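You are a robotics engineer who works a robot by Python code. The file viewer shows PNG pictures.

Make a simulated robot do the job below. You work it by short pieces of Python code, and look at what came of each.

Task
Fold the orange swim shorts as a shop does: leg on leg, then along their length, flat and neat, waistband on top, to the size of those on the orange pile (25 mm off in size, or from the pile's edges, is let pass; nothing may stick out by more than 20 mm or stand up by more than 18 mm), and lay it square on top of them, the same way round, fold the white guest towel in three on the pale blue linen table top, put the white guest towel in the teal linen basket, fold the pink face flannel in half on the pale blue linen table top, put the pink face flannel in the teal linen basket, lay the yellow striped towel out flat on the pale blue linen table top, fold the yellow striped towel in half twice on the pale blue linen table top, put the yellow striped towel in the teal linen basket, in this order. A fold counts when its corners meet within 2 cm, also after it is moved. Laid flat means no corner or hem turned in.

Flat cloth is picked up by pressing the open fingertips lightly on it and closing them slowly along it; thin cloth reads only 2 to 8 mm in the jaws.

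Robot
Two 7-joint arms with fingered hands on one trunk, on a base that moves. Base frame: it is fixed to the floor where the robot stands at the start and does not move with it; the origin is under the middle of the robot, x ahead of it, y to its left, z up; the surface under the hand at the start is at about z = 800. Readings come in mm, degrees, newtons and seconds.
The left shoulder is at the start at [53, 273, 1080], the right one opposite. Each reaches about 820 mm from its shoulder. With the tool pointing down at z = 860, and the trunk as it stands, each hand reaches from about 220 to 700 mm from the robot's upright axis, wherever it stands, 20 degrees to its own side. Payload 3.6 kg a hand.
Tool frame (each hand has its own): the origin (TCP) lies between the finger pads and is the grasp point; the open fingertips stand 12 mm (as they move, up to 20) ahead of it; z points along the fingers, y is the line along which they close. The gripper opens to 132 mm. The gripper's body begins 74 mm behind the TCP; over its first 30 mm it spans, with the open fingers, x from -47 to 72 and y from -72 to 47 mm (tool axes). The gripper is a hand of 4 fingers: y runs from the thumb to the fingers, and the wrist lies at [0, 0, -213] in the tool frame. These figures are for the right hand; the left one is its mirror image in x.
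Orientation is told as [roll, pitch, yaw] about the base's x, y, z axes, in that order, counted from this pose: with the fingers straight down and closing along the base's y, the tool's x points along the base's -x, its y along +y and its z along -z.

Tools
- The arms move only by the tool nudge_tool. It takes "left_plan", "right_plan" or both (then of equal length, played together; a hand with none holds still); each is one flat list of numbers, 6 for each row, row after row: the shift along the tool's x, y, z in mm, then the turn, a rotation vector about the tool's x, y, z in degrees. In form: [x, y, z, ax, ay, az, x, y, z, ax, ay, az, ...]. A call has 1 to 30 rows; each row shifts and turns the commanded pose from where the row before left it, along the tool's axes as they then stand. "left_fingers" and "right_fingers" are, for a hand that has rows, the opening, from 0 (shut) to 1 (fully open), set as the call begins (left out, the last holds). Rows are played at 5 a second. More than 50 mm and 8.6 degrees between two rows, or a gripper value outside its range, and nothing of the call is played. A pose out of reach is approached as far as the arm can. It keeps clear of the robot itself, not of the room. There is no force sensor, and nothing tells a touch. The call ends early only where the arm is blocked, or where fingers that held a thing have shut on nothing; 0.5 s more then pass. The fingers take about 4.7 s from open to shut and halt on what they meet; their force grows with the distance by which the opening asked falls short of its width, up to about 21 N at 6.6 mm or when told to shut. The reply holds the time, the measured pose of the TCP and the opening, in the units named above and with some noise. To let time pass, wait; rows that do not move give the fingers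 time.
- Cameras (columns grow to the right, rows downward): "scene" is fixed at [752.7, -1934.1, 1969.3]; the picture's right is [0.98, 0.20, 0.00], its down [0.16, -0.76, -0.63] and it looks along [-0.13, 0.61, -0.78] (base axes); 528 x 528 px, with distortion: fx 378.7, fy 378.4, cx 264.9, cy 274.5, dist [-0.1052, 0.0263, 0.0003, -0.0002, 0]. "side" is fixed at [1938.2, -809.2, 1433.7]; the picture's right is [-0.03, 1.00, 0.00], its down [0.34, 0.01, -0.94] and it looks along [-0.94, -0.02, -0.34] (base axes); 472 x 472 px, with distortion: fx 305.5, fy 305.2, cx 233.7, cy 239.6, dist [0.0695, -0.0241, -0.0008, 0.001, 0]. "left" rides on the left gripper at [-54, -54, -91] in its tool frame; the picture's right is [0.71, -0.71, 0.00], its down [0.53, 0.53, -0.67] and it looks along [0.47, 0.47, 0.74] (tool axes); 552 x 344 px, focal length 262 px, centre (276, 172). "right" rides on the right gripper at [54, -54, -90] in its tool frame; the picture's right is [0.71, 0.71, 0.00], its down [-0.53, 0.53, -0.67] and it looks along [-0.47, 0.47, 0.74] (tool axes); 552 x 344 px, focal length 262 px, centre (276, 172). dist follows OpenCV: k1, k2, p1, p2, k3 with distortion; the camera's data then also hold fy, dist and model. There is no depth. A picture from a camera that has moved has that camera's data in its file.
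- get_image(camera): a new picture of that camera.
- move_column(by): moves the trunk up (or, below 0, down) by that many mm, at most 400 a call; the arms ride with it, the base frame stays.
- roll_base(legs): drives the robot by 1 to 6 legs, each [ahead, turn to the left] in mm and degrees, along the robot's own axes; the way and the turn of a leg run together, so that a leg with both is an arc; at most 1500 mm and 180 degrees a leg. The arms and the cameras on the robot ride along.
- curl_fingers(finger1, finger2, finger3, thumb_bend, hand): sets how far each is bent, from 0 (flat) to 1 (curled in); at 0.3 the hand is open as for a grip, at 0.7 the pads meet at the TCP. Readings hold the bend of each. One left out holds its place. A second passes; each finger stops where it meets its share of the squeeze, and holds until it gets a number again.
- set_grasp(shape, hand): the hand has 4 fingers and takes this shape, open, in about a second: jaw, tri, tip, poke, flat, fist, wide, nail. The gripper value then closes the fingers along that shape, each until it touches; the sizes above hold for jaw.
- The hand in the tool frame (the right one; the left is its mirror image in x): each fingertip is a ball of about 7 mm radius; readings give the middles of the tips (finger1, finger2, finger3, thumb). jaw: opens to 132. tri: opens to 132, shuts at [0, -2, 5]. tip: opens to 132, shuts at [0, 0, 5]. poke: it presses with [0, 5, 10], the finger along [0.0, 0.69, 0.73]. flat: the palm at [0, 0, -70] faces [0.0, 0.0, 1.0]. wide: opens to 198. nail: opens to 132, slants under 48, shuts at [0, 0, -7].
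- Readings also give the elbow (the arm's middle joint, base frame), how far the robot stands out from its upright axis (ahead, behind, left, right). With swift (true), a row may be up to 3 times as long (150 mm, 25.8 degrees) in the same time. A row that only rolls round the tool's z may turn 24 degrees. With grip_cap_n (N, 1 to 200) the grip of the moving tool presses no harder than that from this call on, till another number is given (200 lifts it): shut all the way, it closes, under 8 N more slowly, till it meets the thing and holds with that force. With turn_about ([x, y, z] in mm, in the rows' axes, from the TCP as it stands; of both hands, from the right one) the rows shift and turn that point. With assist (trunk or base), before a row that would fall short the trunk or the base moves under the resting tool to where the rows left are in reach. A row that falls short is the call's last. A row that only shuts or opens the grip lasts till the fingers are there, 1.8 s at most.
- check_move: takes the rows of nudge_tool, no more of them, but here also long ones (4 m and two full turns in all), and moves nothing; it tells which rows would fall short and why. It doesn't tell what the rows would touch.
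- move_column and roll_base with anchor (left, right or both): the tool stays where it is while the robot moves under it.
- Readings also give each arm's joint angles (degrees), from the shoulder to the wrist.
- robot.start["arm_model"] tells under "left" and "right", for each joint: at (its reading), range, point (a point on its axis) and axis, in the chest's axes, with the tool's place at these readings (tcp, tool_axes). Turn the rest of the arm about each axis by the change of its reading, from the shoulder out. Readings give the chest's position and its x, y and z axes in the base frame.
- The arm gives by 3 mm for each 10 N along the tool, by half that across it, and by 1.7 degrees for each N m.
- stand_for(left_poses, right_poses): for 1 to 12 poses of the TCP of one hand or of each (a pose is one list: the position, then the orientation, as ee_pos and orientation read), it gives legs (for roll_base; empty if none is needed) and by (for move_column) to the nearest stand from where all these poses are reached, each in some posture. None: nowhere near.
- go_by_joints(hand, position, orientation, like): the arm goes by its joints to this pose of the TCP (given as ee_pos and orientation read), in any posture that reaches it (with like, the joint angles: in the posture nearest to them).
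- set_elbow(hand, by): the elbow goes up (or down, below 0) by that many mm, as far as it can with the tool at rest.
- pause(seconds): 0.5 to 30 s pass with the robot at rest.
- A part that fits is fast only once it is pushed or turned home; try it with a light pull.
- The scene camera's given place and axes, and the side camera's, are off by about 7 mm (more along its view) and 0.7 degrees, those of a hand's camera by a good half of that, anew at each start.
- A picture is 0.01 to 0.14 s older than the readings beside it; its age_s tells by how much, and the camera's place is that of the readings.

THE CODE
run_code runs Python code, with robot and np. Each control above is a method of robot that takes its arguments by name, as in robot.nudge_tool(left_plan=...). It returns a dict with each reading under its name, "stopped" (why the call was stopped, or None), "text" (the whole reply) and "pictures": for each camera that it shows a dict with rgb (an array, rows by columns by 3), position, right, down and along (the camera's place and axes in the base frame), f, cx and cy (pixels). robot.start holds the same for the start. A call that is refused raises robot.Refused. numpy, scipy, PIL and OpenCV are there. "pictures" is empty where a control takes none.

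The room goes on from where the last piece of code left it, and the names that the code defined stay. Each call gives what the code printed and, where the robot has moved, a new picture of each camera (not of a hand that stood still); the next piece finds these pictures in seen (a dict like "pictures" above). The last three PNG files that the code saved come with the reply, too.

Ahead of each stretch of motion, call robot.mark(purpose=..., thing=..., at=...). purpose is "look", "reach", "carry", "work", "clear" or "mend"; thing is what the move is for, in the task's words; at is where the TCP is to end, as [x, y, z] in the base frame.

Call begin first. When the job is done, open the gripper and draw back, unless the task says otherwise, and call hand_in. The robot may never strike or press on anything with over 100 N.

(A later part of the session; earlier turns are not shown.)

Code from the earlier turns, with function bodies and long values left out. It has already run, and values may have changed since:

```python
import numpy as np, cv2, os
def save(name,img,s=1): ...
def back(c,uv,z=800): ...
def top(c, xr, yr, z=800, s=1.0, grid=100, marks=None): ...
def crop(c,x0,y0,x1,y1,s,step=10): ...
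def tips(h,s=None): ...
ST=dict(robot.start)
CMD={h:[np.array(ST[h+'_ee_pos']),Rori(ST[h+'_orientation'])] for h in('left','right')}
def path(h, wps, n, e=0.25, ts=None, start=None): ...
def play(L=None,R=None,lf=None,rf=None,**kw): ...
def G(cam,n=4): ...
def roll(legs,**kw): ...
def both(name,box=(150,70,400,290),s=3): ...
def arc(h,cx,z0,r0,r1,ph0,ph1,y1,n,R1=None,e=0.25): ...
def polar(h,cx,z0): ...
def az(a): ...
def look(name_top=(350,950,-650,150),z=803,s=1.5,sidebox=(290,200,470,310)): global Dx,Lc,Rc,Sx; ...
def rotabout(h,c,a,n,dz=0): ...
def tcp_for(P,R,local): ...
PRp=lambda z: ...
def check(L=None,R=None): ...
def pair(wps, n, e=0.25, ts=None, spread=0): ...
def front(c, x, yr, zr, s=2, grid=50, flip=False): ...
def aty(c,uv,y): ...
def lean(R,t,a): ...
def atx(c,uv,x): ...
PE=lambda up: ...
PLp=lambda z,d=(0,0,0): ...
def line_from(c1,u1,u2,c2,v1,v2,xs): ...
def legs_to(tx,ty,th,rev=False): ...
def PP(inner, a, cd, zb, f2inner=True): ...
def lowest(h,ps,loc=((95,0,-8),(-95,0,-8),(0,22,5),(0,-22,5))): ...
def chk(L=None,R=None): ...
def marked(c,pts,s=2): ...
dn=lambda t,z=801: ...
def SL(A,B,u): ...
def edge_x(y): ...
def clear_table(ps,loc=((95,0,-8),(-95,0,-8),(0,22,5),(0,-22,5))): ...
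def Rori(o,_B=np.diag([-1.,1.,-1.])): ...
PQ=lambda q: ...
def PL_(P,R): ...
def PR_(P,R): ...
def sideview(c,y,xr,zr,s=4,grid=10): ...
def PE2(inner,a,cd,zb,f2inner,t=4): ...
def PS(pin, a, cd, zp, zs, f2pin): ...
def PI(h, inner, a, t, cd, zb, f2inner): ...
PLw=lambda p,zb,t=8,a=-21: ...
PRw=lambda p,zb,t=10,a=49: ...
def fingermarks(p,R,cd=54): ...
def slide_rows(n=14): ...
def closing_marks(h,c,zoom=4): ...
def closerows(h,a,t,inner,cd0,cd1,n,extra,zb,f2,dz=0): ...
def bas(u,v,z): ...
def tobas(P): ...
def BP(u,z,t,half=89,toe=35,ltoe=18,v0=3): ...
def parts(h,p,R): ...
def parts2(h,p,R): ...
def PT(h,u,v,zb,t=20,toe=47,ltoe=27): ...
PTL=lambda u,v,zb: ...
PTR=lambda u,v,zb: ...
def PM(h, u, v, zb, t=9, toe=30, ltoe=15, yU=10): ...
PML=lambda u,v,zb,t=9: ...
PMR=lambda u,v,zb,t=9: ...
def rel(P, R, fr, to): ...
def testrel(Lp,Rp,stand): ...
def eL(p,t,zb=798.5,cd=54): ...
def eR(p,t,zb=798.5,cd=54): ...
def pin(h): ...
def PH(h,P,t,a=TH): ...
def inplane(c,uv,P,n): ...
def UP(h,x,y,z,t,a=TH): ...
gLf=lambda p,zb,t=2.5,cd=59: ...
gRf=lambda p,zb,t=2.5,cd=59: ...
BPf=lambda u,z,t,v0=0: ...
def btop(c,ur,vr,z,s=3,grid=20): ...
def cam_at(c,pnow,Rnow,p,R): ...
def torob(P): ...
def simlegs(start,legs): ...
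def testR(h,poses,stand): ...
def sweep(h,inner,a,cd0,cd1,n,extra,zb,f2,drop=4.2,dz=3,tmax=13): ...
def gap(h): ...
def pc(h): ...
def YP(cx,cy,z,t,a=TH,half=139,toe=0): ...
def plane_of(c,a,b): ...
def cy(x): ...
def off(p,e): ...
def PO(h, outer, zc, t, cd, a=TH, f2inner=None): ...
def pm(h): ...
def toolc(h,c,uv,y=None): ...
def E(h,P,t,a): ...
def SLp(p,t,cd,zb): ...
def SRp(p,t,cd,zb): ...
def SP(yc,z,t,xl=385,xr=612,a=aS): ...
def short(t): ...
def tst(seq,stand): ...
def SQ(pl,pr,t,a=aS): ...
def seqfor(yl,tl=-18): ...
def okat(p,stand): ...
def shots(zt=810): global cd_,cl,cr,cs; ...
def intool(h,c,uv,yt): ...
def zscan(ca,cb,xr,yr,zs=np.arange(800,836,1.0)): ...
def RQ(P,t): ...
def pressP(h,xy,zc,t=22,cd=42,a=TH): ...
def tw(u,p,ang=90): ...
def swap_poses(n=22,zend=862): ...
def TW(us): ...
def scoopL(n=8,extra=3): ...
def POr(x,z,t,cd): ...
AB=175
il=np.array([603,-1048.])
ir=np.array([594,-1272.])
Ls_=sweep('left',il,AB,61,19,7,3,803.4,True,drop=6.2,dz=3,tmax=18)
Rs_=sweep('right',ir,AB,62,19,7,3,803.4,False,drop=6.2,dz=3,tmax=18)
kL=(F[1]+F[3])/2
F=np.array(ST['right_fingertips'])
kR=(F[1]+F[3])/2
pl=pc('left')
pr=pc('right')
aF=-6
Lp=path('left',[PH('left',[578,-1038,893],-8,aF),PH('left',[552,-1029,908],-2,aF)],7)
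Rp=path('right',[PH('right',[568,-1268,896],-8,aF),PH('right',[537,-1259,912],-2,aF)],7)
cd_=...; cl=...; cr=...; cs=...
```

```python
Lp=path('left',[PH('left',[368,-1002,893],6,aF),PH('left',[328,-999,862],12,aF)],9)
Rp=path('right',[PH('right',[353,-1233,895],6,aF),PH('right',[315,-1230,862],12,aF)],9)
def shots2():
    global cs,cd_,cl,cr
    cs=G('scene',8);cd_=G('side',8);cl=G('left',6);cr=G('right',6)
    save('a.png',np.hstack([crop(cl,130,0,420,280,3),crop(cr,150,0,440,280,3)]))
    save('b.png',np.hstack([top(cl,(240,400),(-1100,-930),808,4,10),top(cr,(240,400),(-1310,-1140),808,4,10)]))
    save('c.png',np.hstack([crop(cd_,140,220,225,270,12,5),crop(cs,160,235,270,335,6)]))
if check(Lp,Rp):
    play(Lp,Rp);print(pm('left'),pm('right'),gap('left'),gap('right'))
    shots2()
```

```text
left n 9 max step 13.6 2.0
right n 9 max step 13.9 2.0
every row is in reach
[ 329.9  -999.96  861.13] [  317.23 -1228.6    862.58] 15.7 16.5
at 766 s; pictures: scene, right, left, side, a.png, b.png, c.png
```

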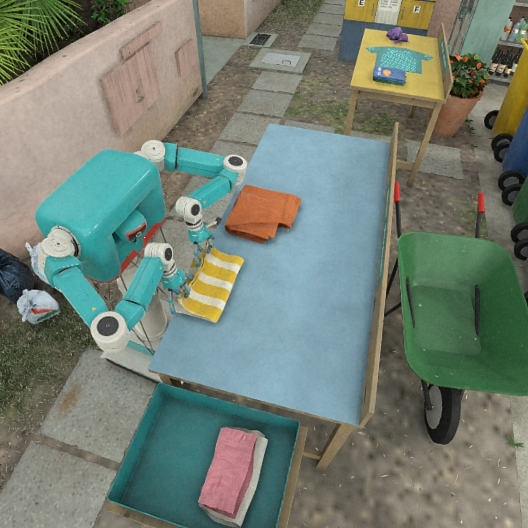

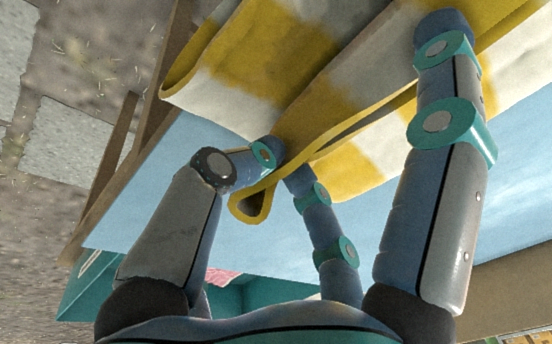

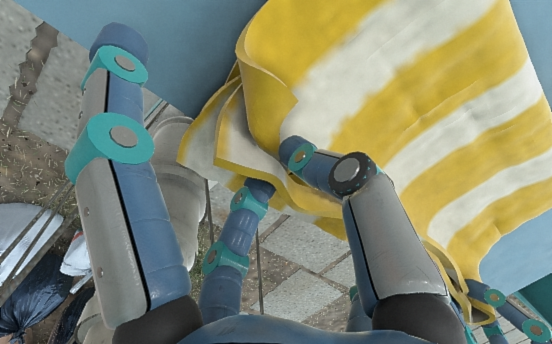

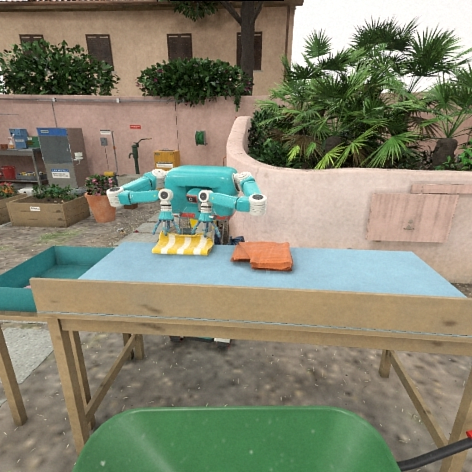

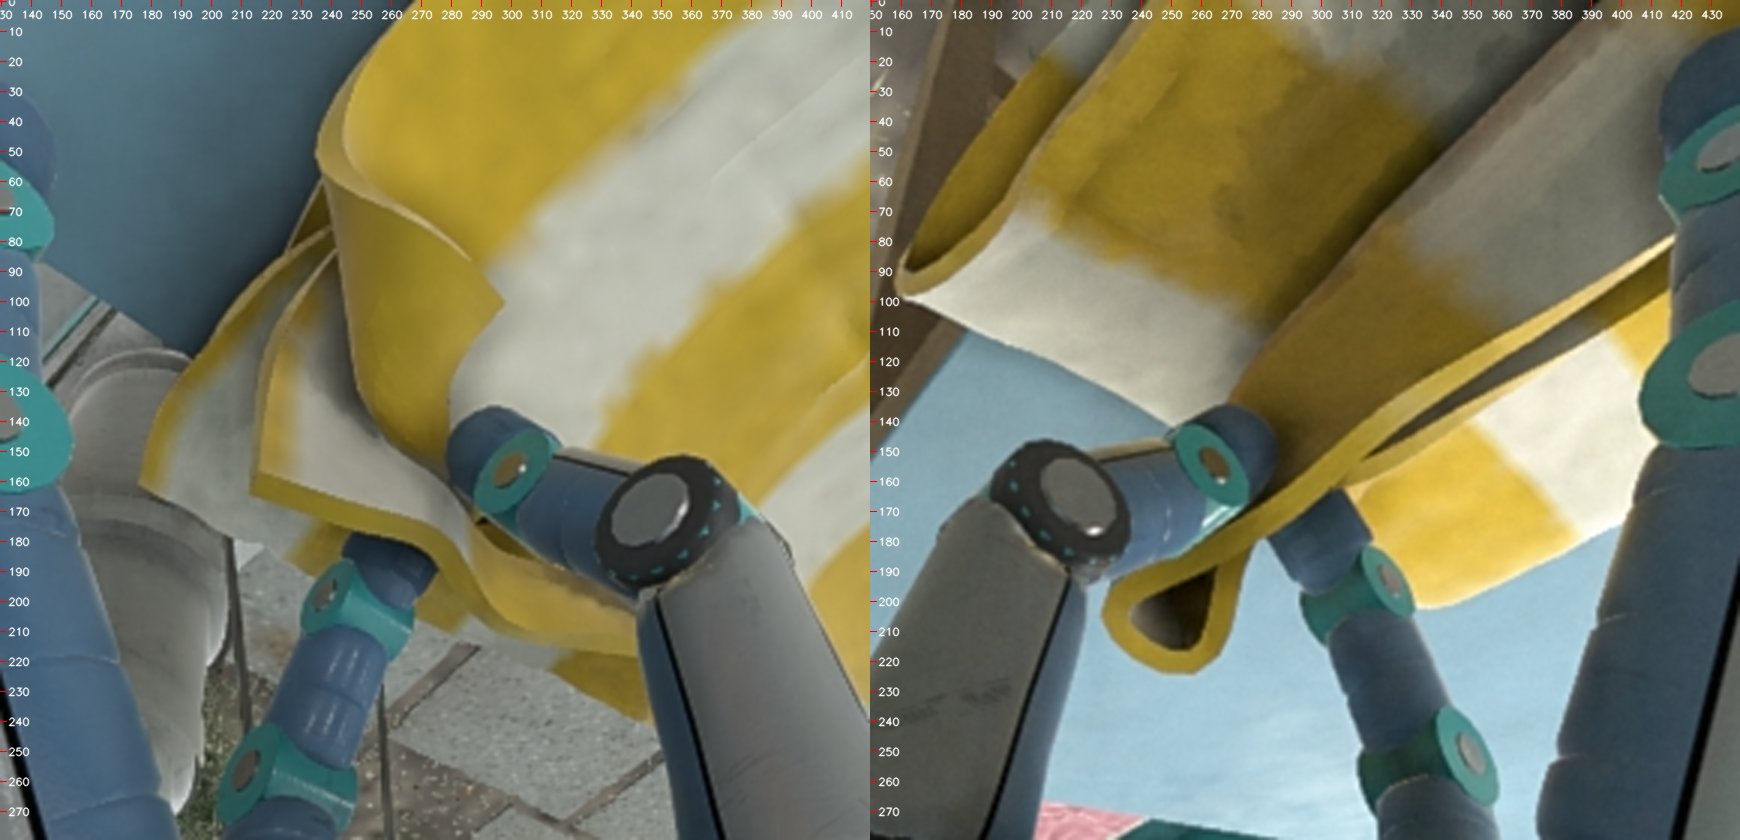

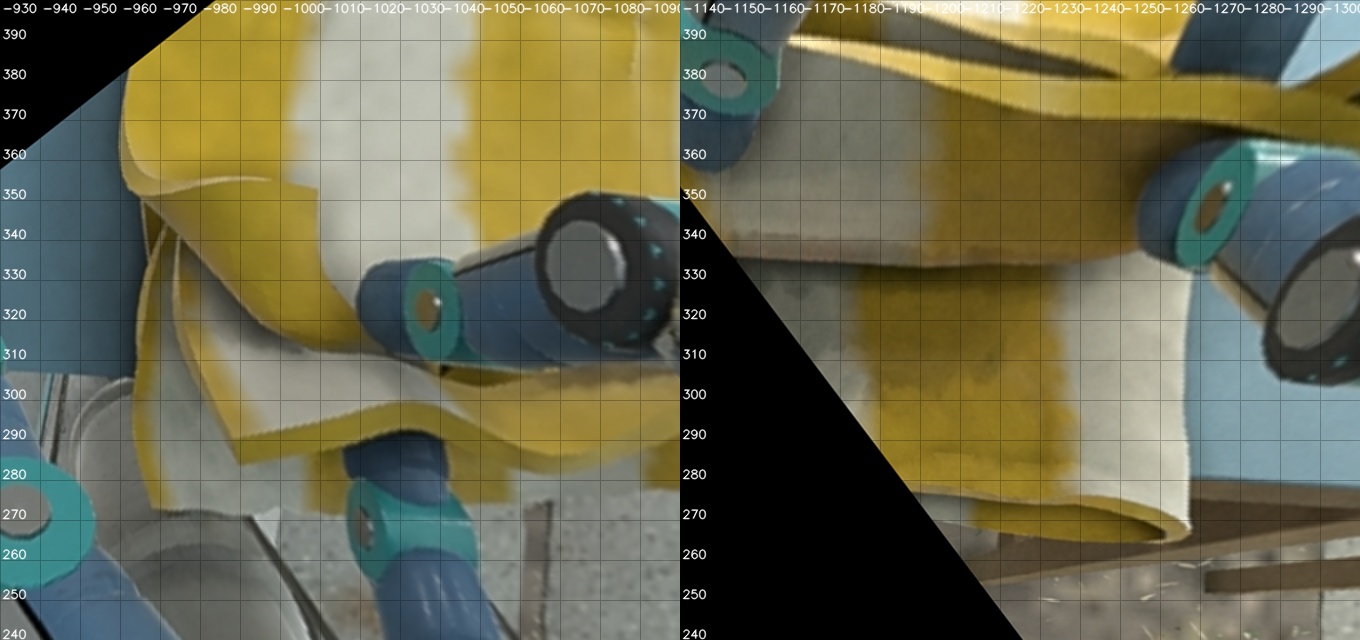

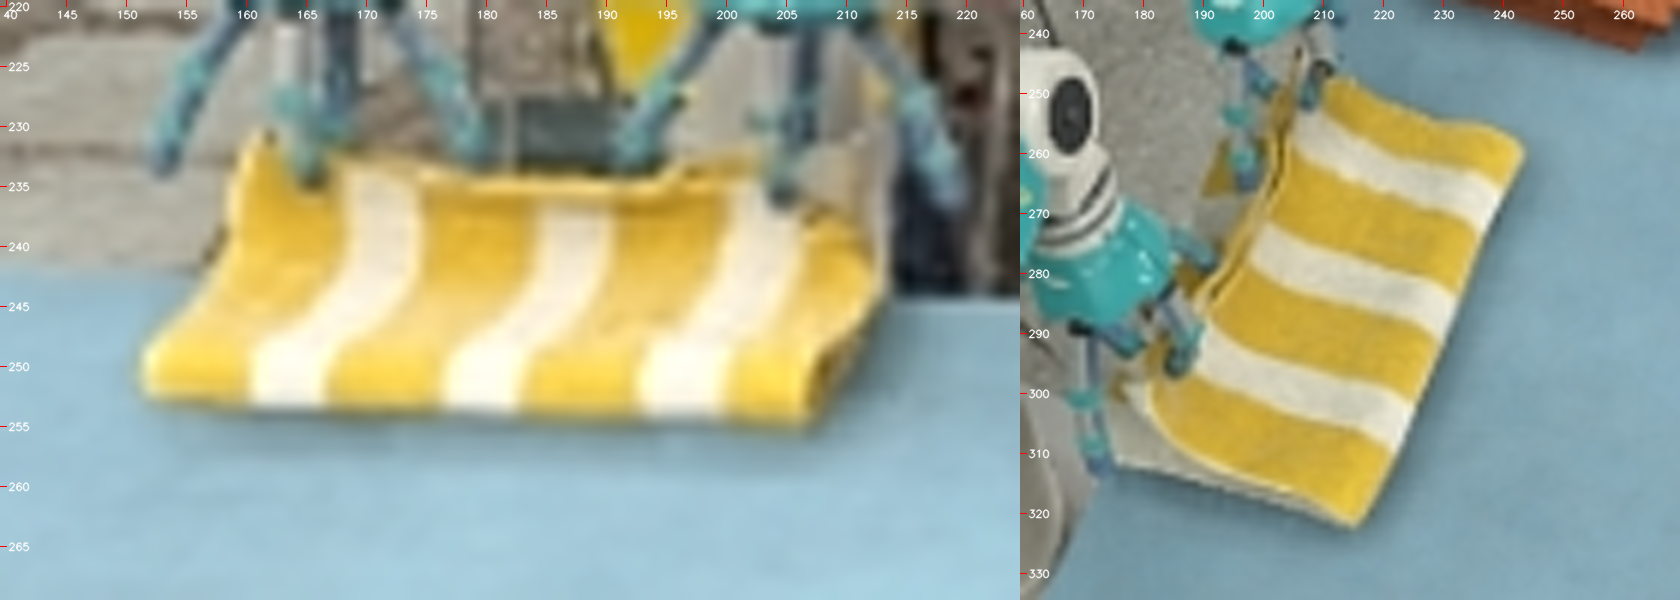

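```python
cs=G('scene',16)
save('a.png',top(cs,(250,520),(-1310,-920),812,3,10))
for uv in[(213,163),(240,170),(262,177),(275,181)]:print('L',uv,intool('left',cl,uv,kL[1]+4))
for uv in[(228,205),(265,178),(285,168),(300,158),(340,130)]:print('R',uv,intool('right',cr,uv,kR[1]-3))
print(back(cl,[176,161],811),back(cr,[157.5,97],805))
```

```text
L (213, 163) [-29.9   5.3 -14. ]
L (240, 170) [-17.7   5.3  -8.2]
L (262, 177) [-5.6  5.3 -3.4]
L (275, 181) [2.5 5.3 0. ]
R (228, 205) [-36.1   0.6  -2.6]
R (265, 178) [-8.6  0.6 -3.1]
R (285, 168) [ 4.   0.6 -6.3]
R (300, 158) [12.5  0.6 -7. ]
R (340, 130) [32.2  0.6 -7.7]
[ 275.02 -967.82  811.  ] [  266.34 -1269.39   805.  ]
at 766 s; pictures: a.png
```

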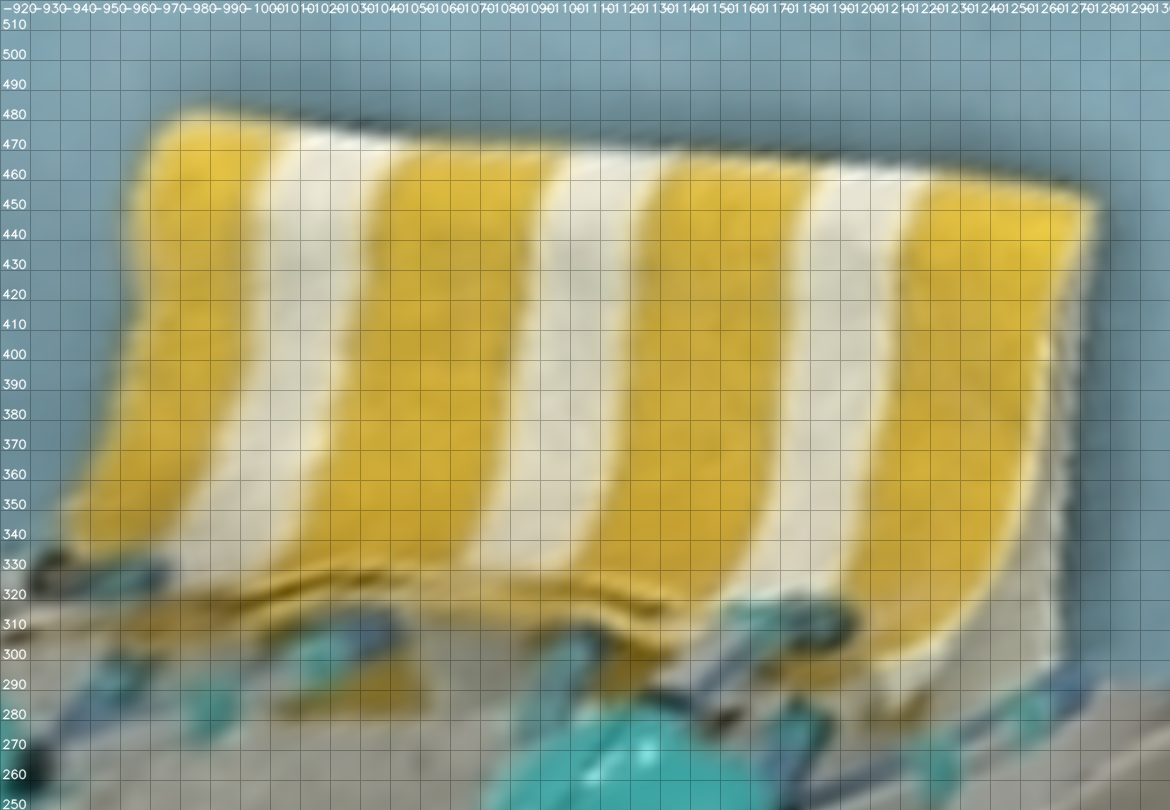

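```python
Lp=path('left',[PH('left',[310,-1000,843],15,aF),PH('left',[300,-999.5,829],17,aF)],6)
Rp=path('right',[PH('right',[298,-1231,843],15,aF),PH('right',[288,-1231,827],17,aF)],6)
if check(Lp,Rp):
    play(Lp,Rp);print(pm('left'),pm('right'),gap('left'),gap('right'))
    shots2();cs=G('scene',16)
    save('c.png',top(cs,(250,520),(-1310,-920),812,3,10))
```

```text
left n 6 max step 8.5 1.0
right n 6 max step 8.8 1.0
every row is in reach
[  302.44 -1000.84   829.37] [  289.46 -1229.47   827.9 ] 15.7 16.5
at 768 s; pictures: scene, right, left, side, a.png, b.png, c.png
```

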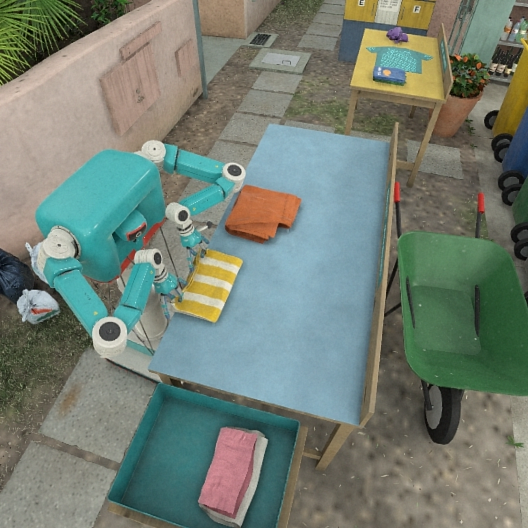

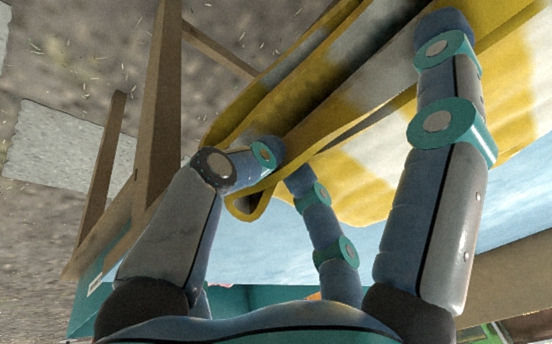

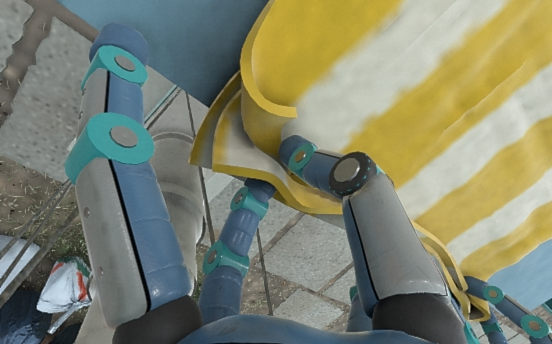

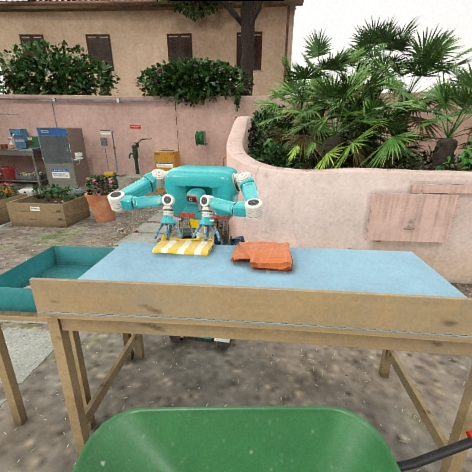

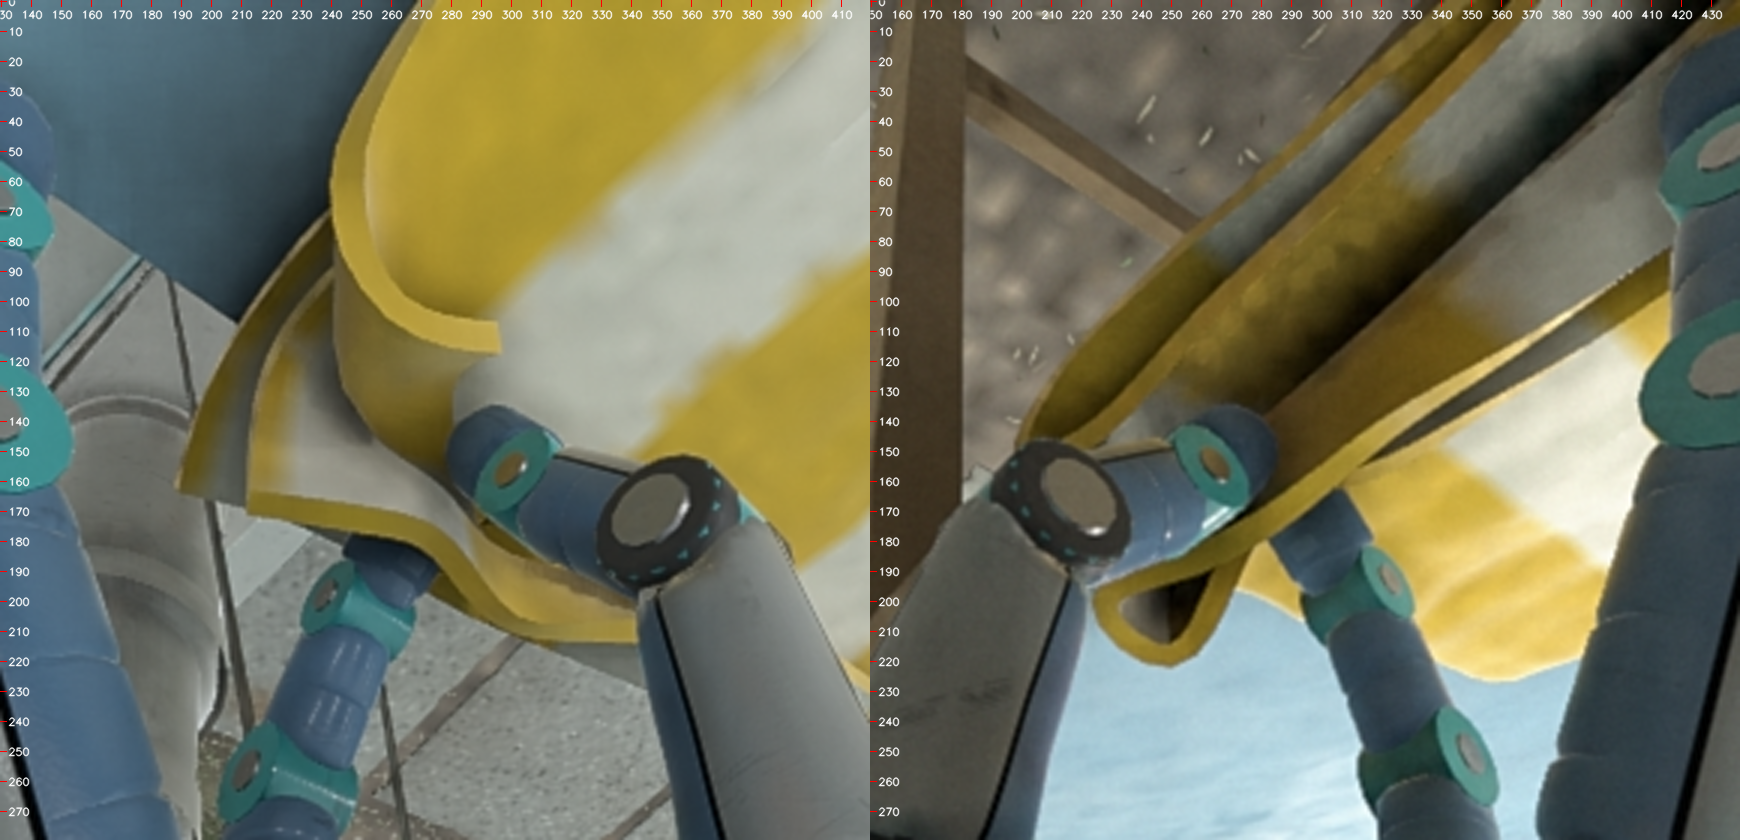

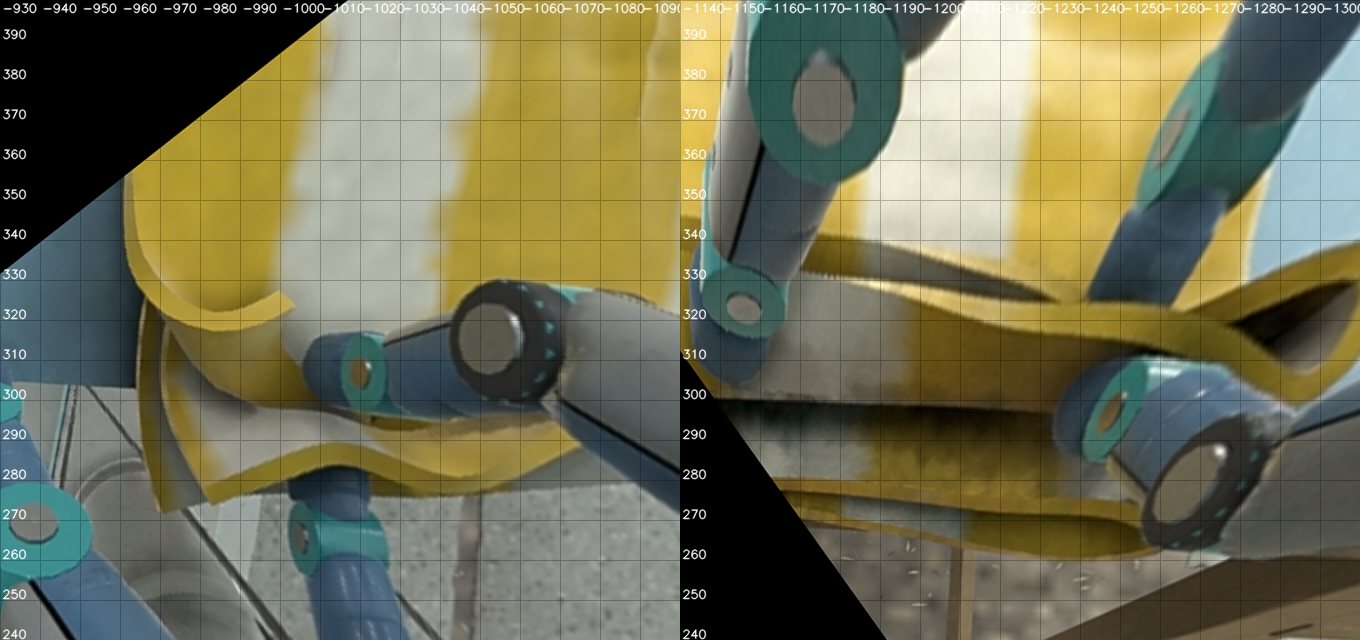

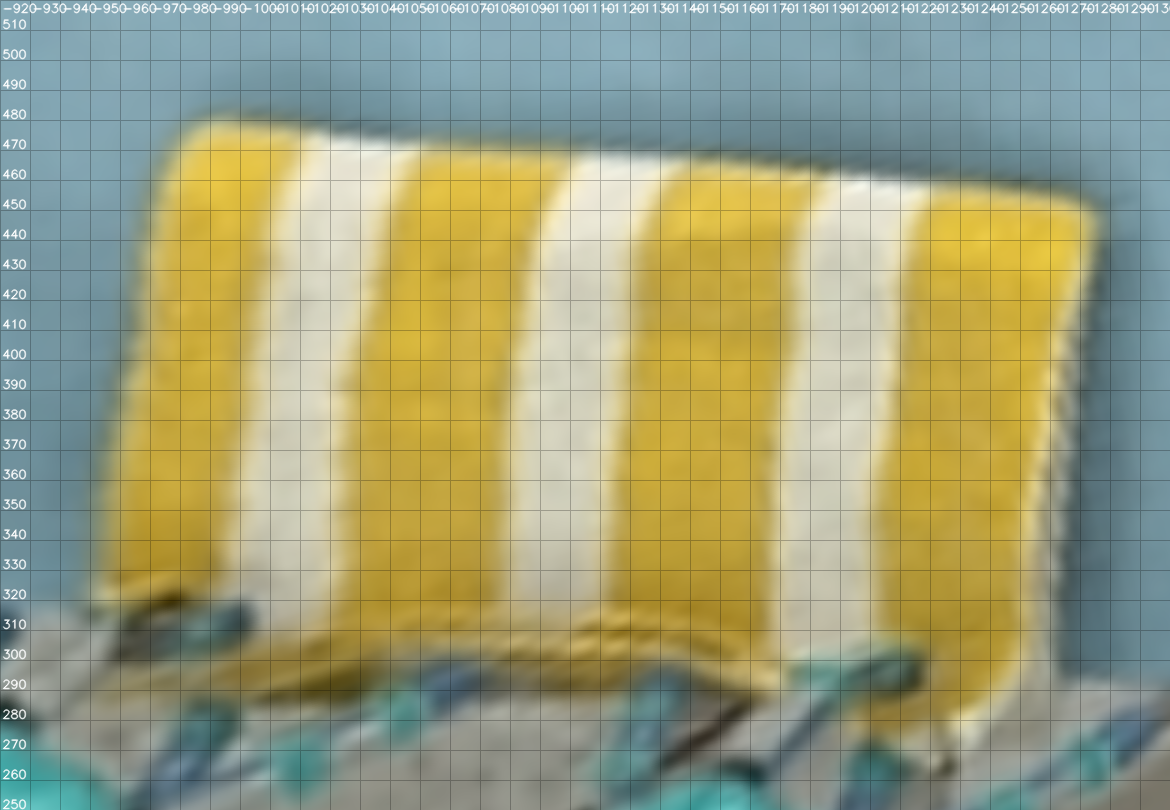

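```python
R0_=tuple(CMD['right'])
Lp=path('left',[PH('left',[290,-1003,829],14,aF)],3,e=0.3)
L0_=Lp[-1]
Lq=[L0_]*2+path('left',[PH('left',[270,-1000,833],8,aF),PH('left',[248,-997,842],2,aF),PH('left',[250,-997,880],2,aF)],11,start=L0_)
Rq=[R0_]*2+path('right',[PH('right',[266,-1229,831],10,aF),PH('right',[243,-1226,840],3,aF),PH('right',[243,-1226,880],3,aF)],11)
if check(Lp+Lq,[R0_]*3+Rq):
    play(Lp,None);print(pm('left'),gap('left'))
    cl=G('left',6);cs=G('scene',16)
    save('a.png',crop(cl,130,0,420,280,3));save('b.png',top(cl,(240,400),(-1100,-930),808,4,10))
    save('c.png',top(cs,(250,520),(-1310,-920),812,3,10))
```

```text
left n 16 max step 11.0 2.1
right n 16 max step 12.1 2.3
every row is in reach
[  292.27 -1002.56   829.04] 15.7
at 769 s; pictures: scene, left, side, a.png, b.png, c.png
```

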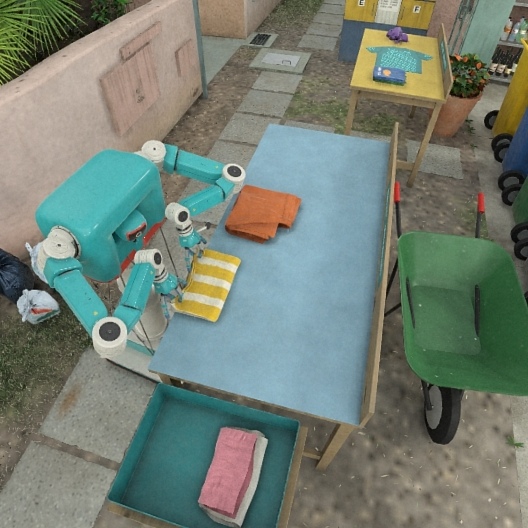

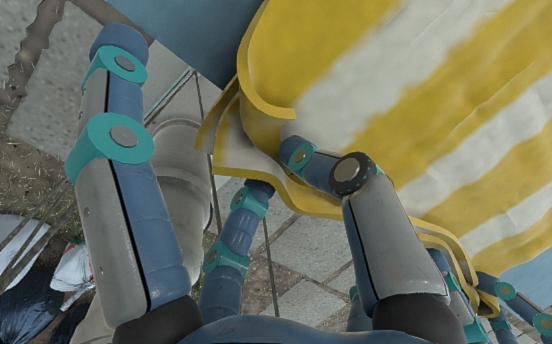

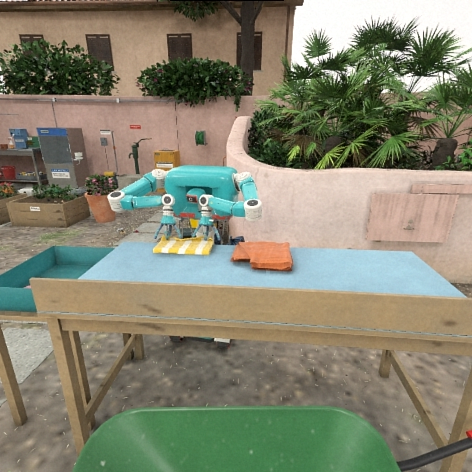

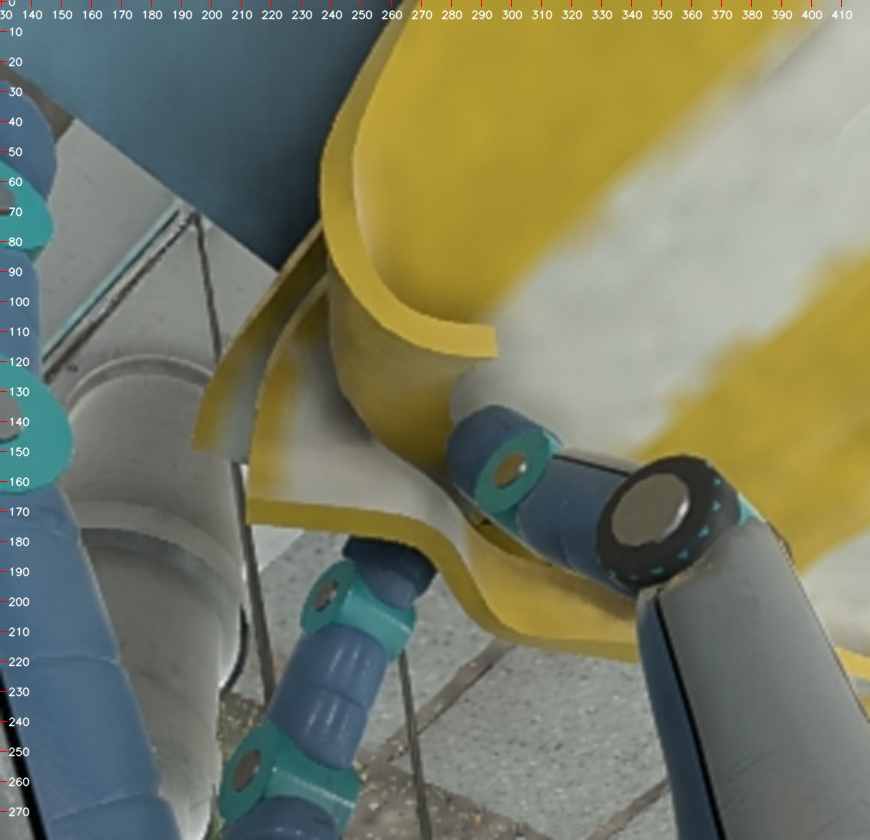

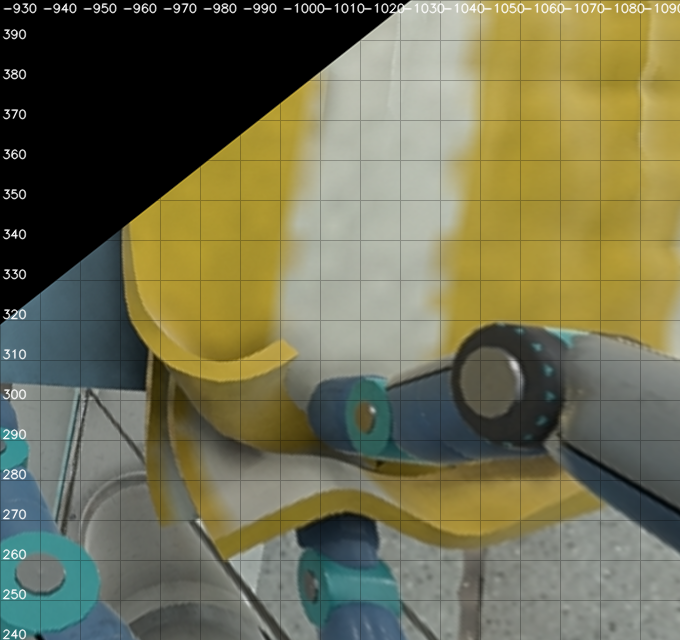

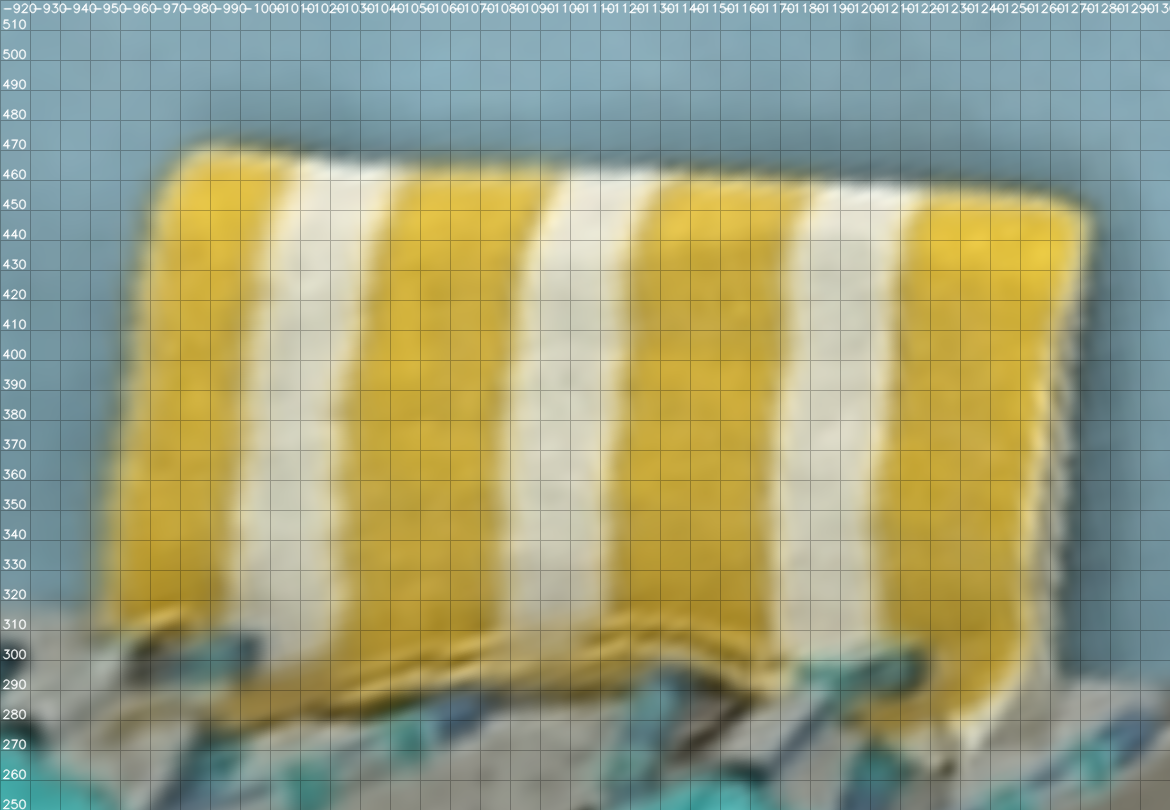

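```python
robot.mark(purpose='clear',thing='yellow striped towel',at=[247,-1112,880])
play(Lq,Rq,0.2,0.2);print(pm('left'),pm('right'),gap('left'),gap('right'))
shots2();cs=G('scene',16)
save('a.png',np.vstack([cv2.resize(cl['rgb'],None,fx=1.8,fy=1.8),cv2.resize(cr['rgb'],None,fx=1.8,fy=1.8)]))
save('b.png',np.hstack([top(cl,(230,390),(-1100,-930),815,4,10),top(cr,(230,390),(-1310,-1140),812,4,10)]))
save('c.png',top(cs,(230,520),(-1310,-920),812,3,10))
```

```text
[ 251.44 -996.91  879.11] [  245.32 -1225.55   880.29] 39.3 39.7
at 772 s; pictures: scene, right, left, side, a.png, b.png, c.png
```

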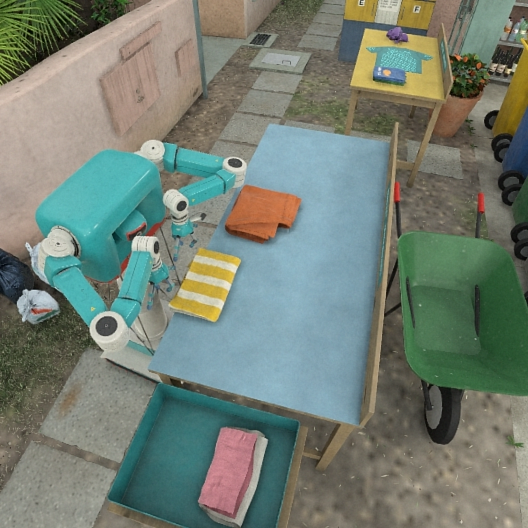

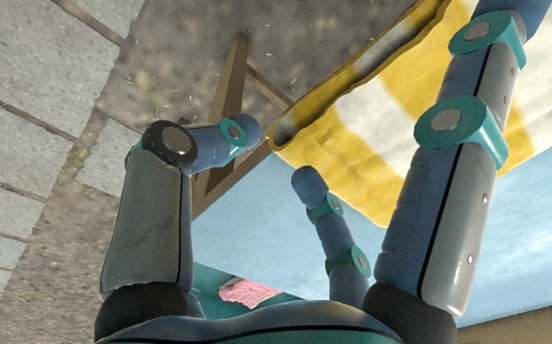

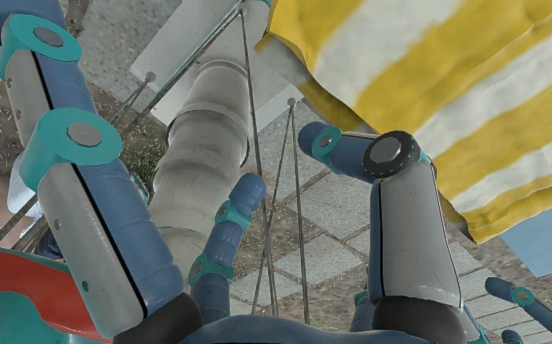

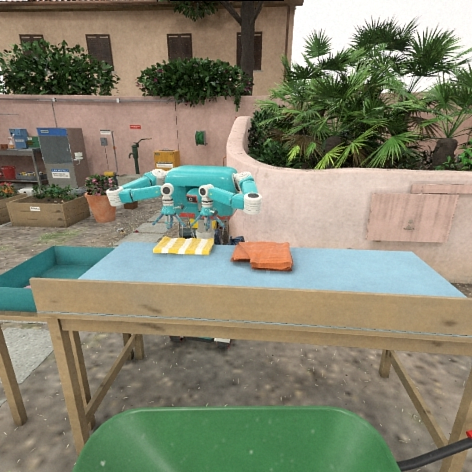

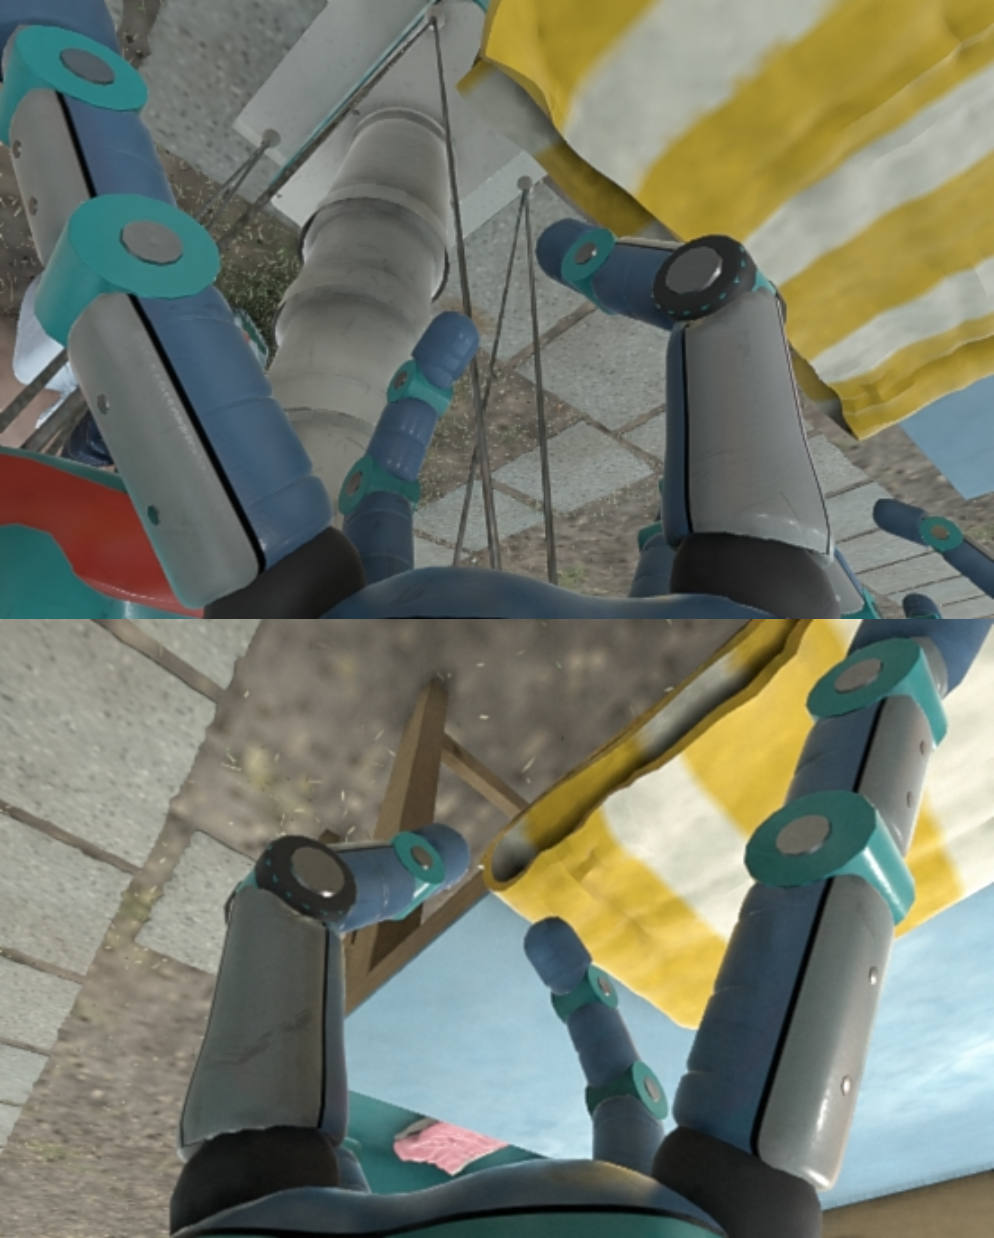

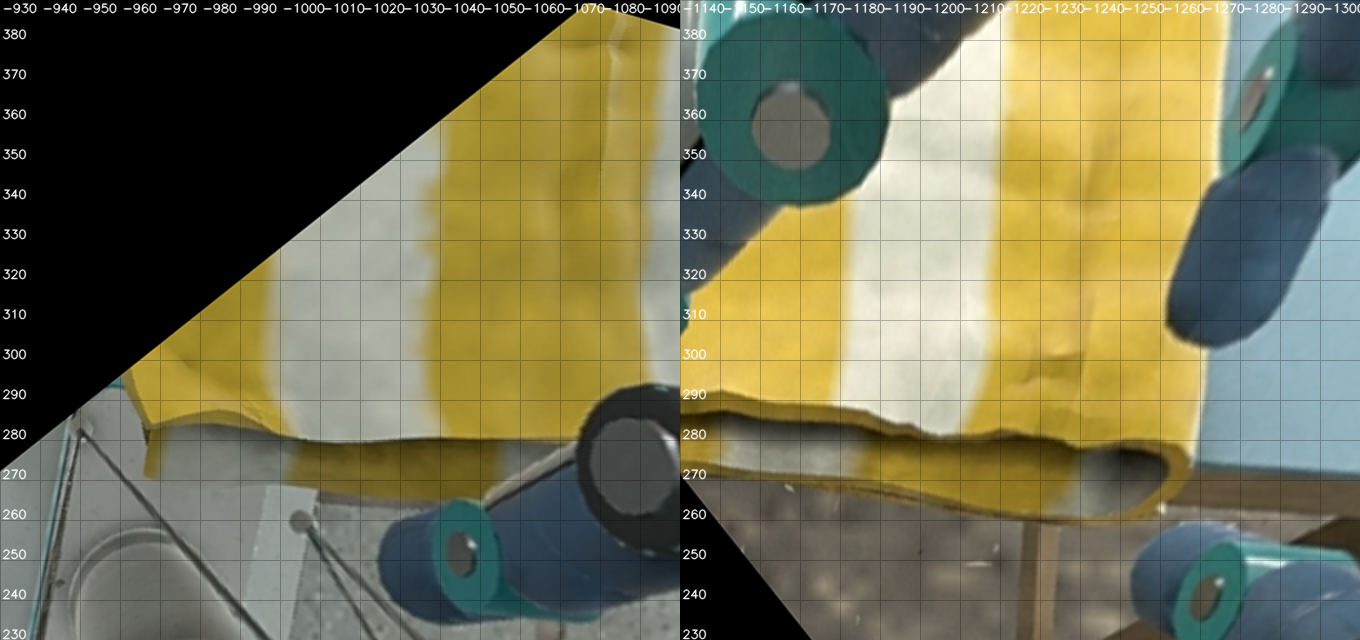

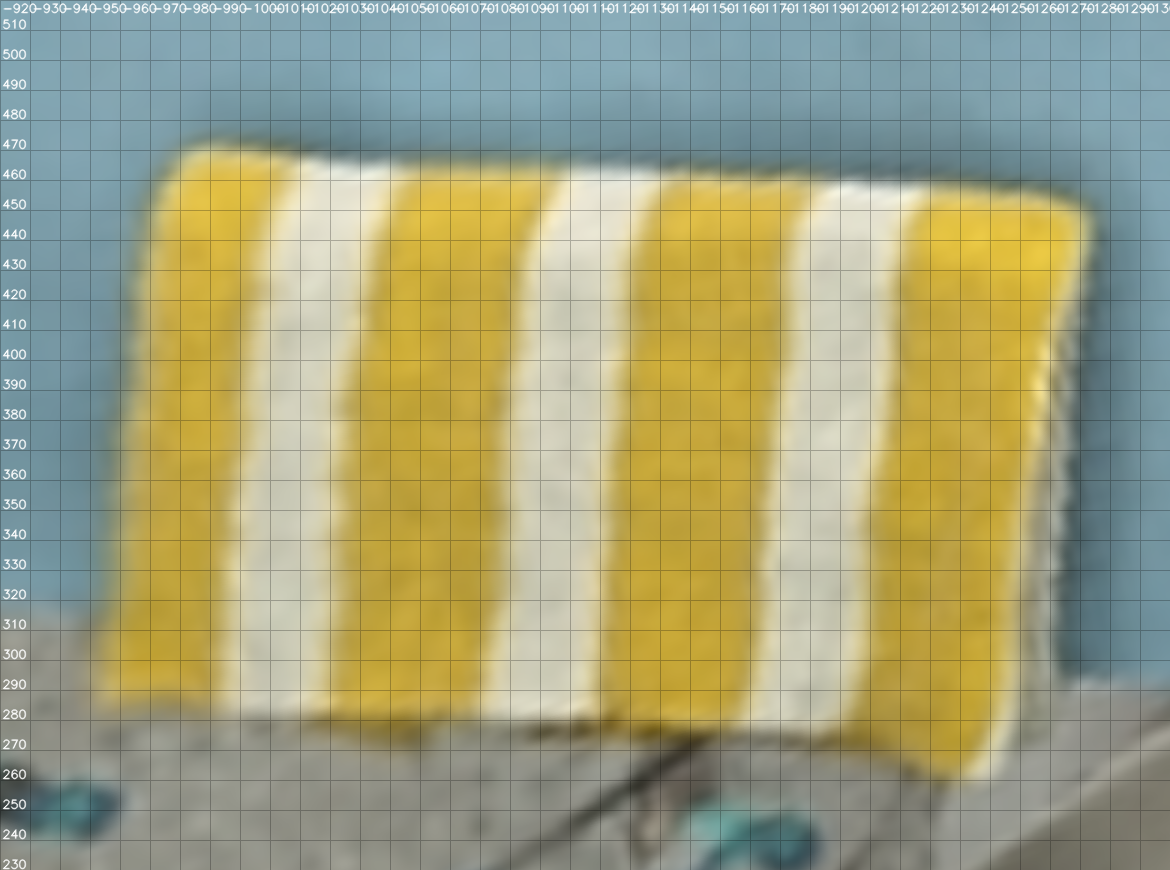

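```python
import time
shots2()
print(ST['robot x, y, heading'], pm('left'), pm('right'), gap('left'), gap('right'))
print([k for k in ST.keys()])
```

```text
[-24.6, -1048.7, -10.4] [ 251.44 -996.91  879.11] [  245.32 -1225.55   880.29] 39.3 39.7
['stopped', 'text', 't', 'left_ee_pos', 'left_orientation', 'left_gripper_width', 'left_shape', 'left_bend', 'left_fingertips', 'left_joint angles', 'left_elbow', 'right_ee_pos', 'right_orientation', 'right_gripper_width', 'right_shape', 'right_bend', 'right_fingertips', 'right_joint angles', 'right_elbow', 'trunk travel left (down, up)', 'robot x, y, heading', 'stands out', 'chest position', 'chest axes', 'pictures', 'arm_model', "left joints allow a turn about the tool's z of", "right joints allow a turn about the tool's z of", 'stopped in row 14 (left hand)', 'stopped in leg 1', 'left hand out of reach, approached as far as the arm can', 'stopped in row 6 (right hand)', 'taken']
at 772 s; pictures: a.png, b.png, c.png
```

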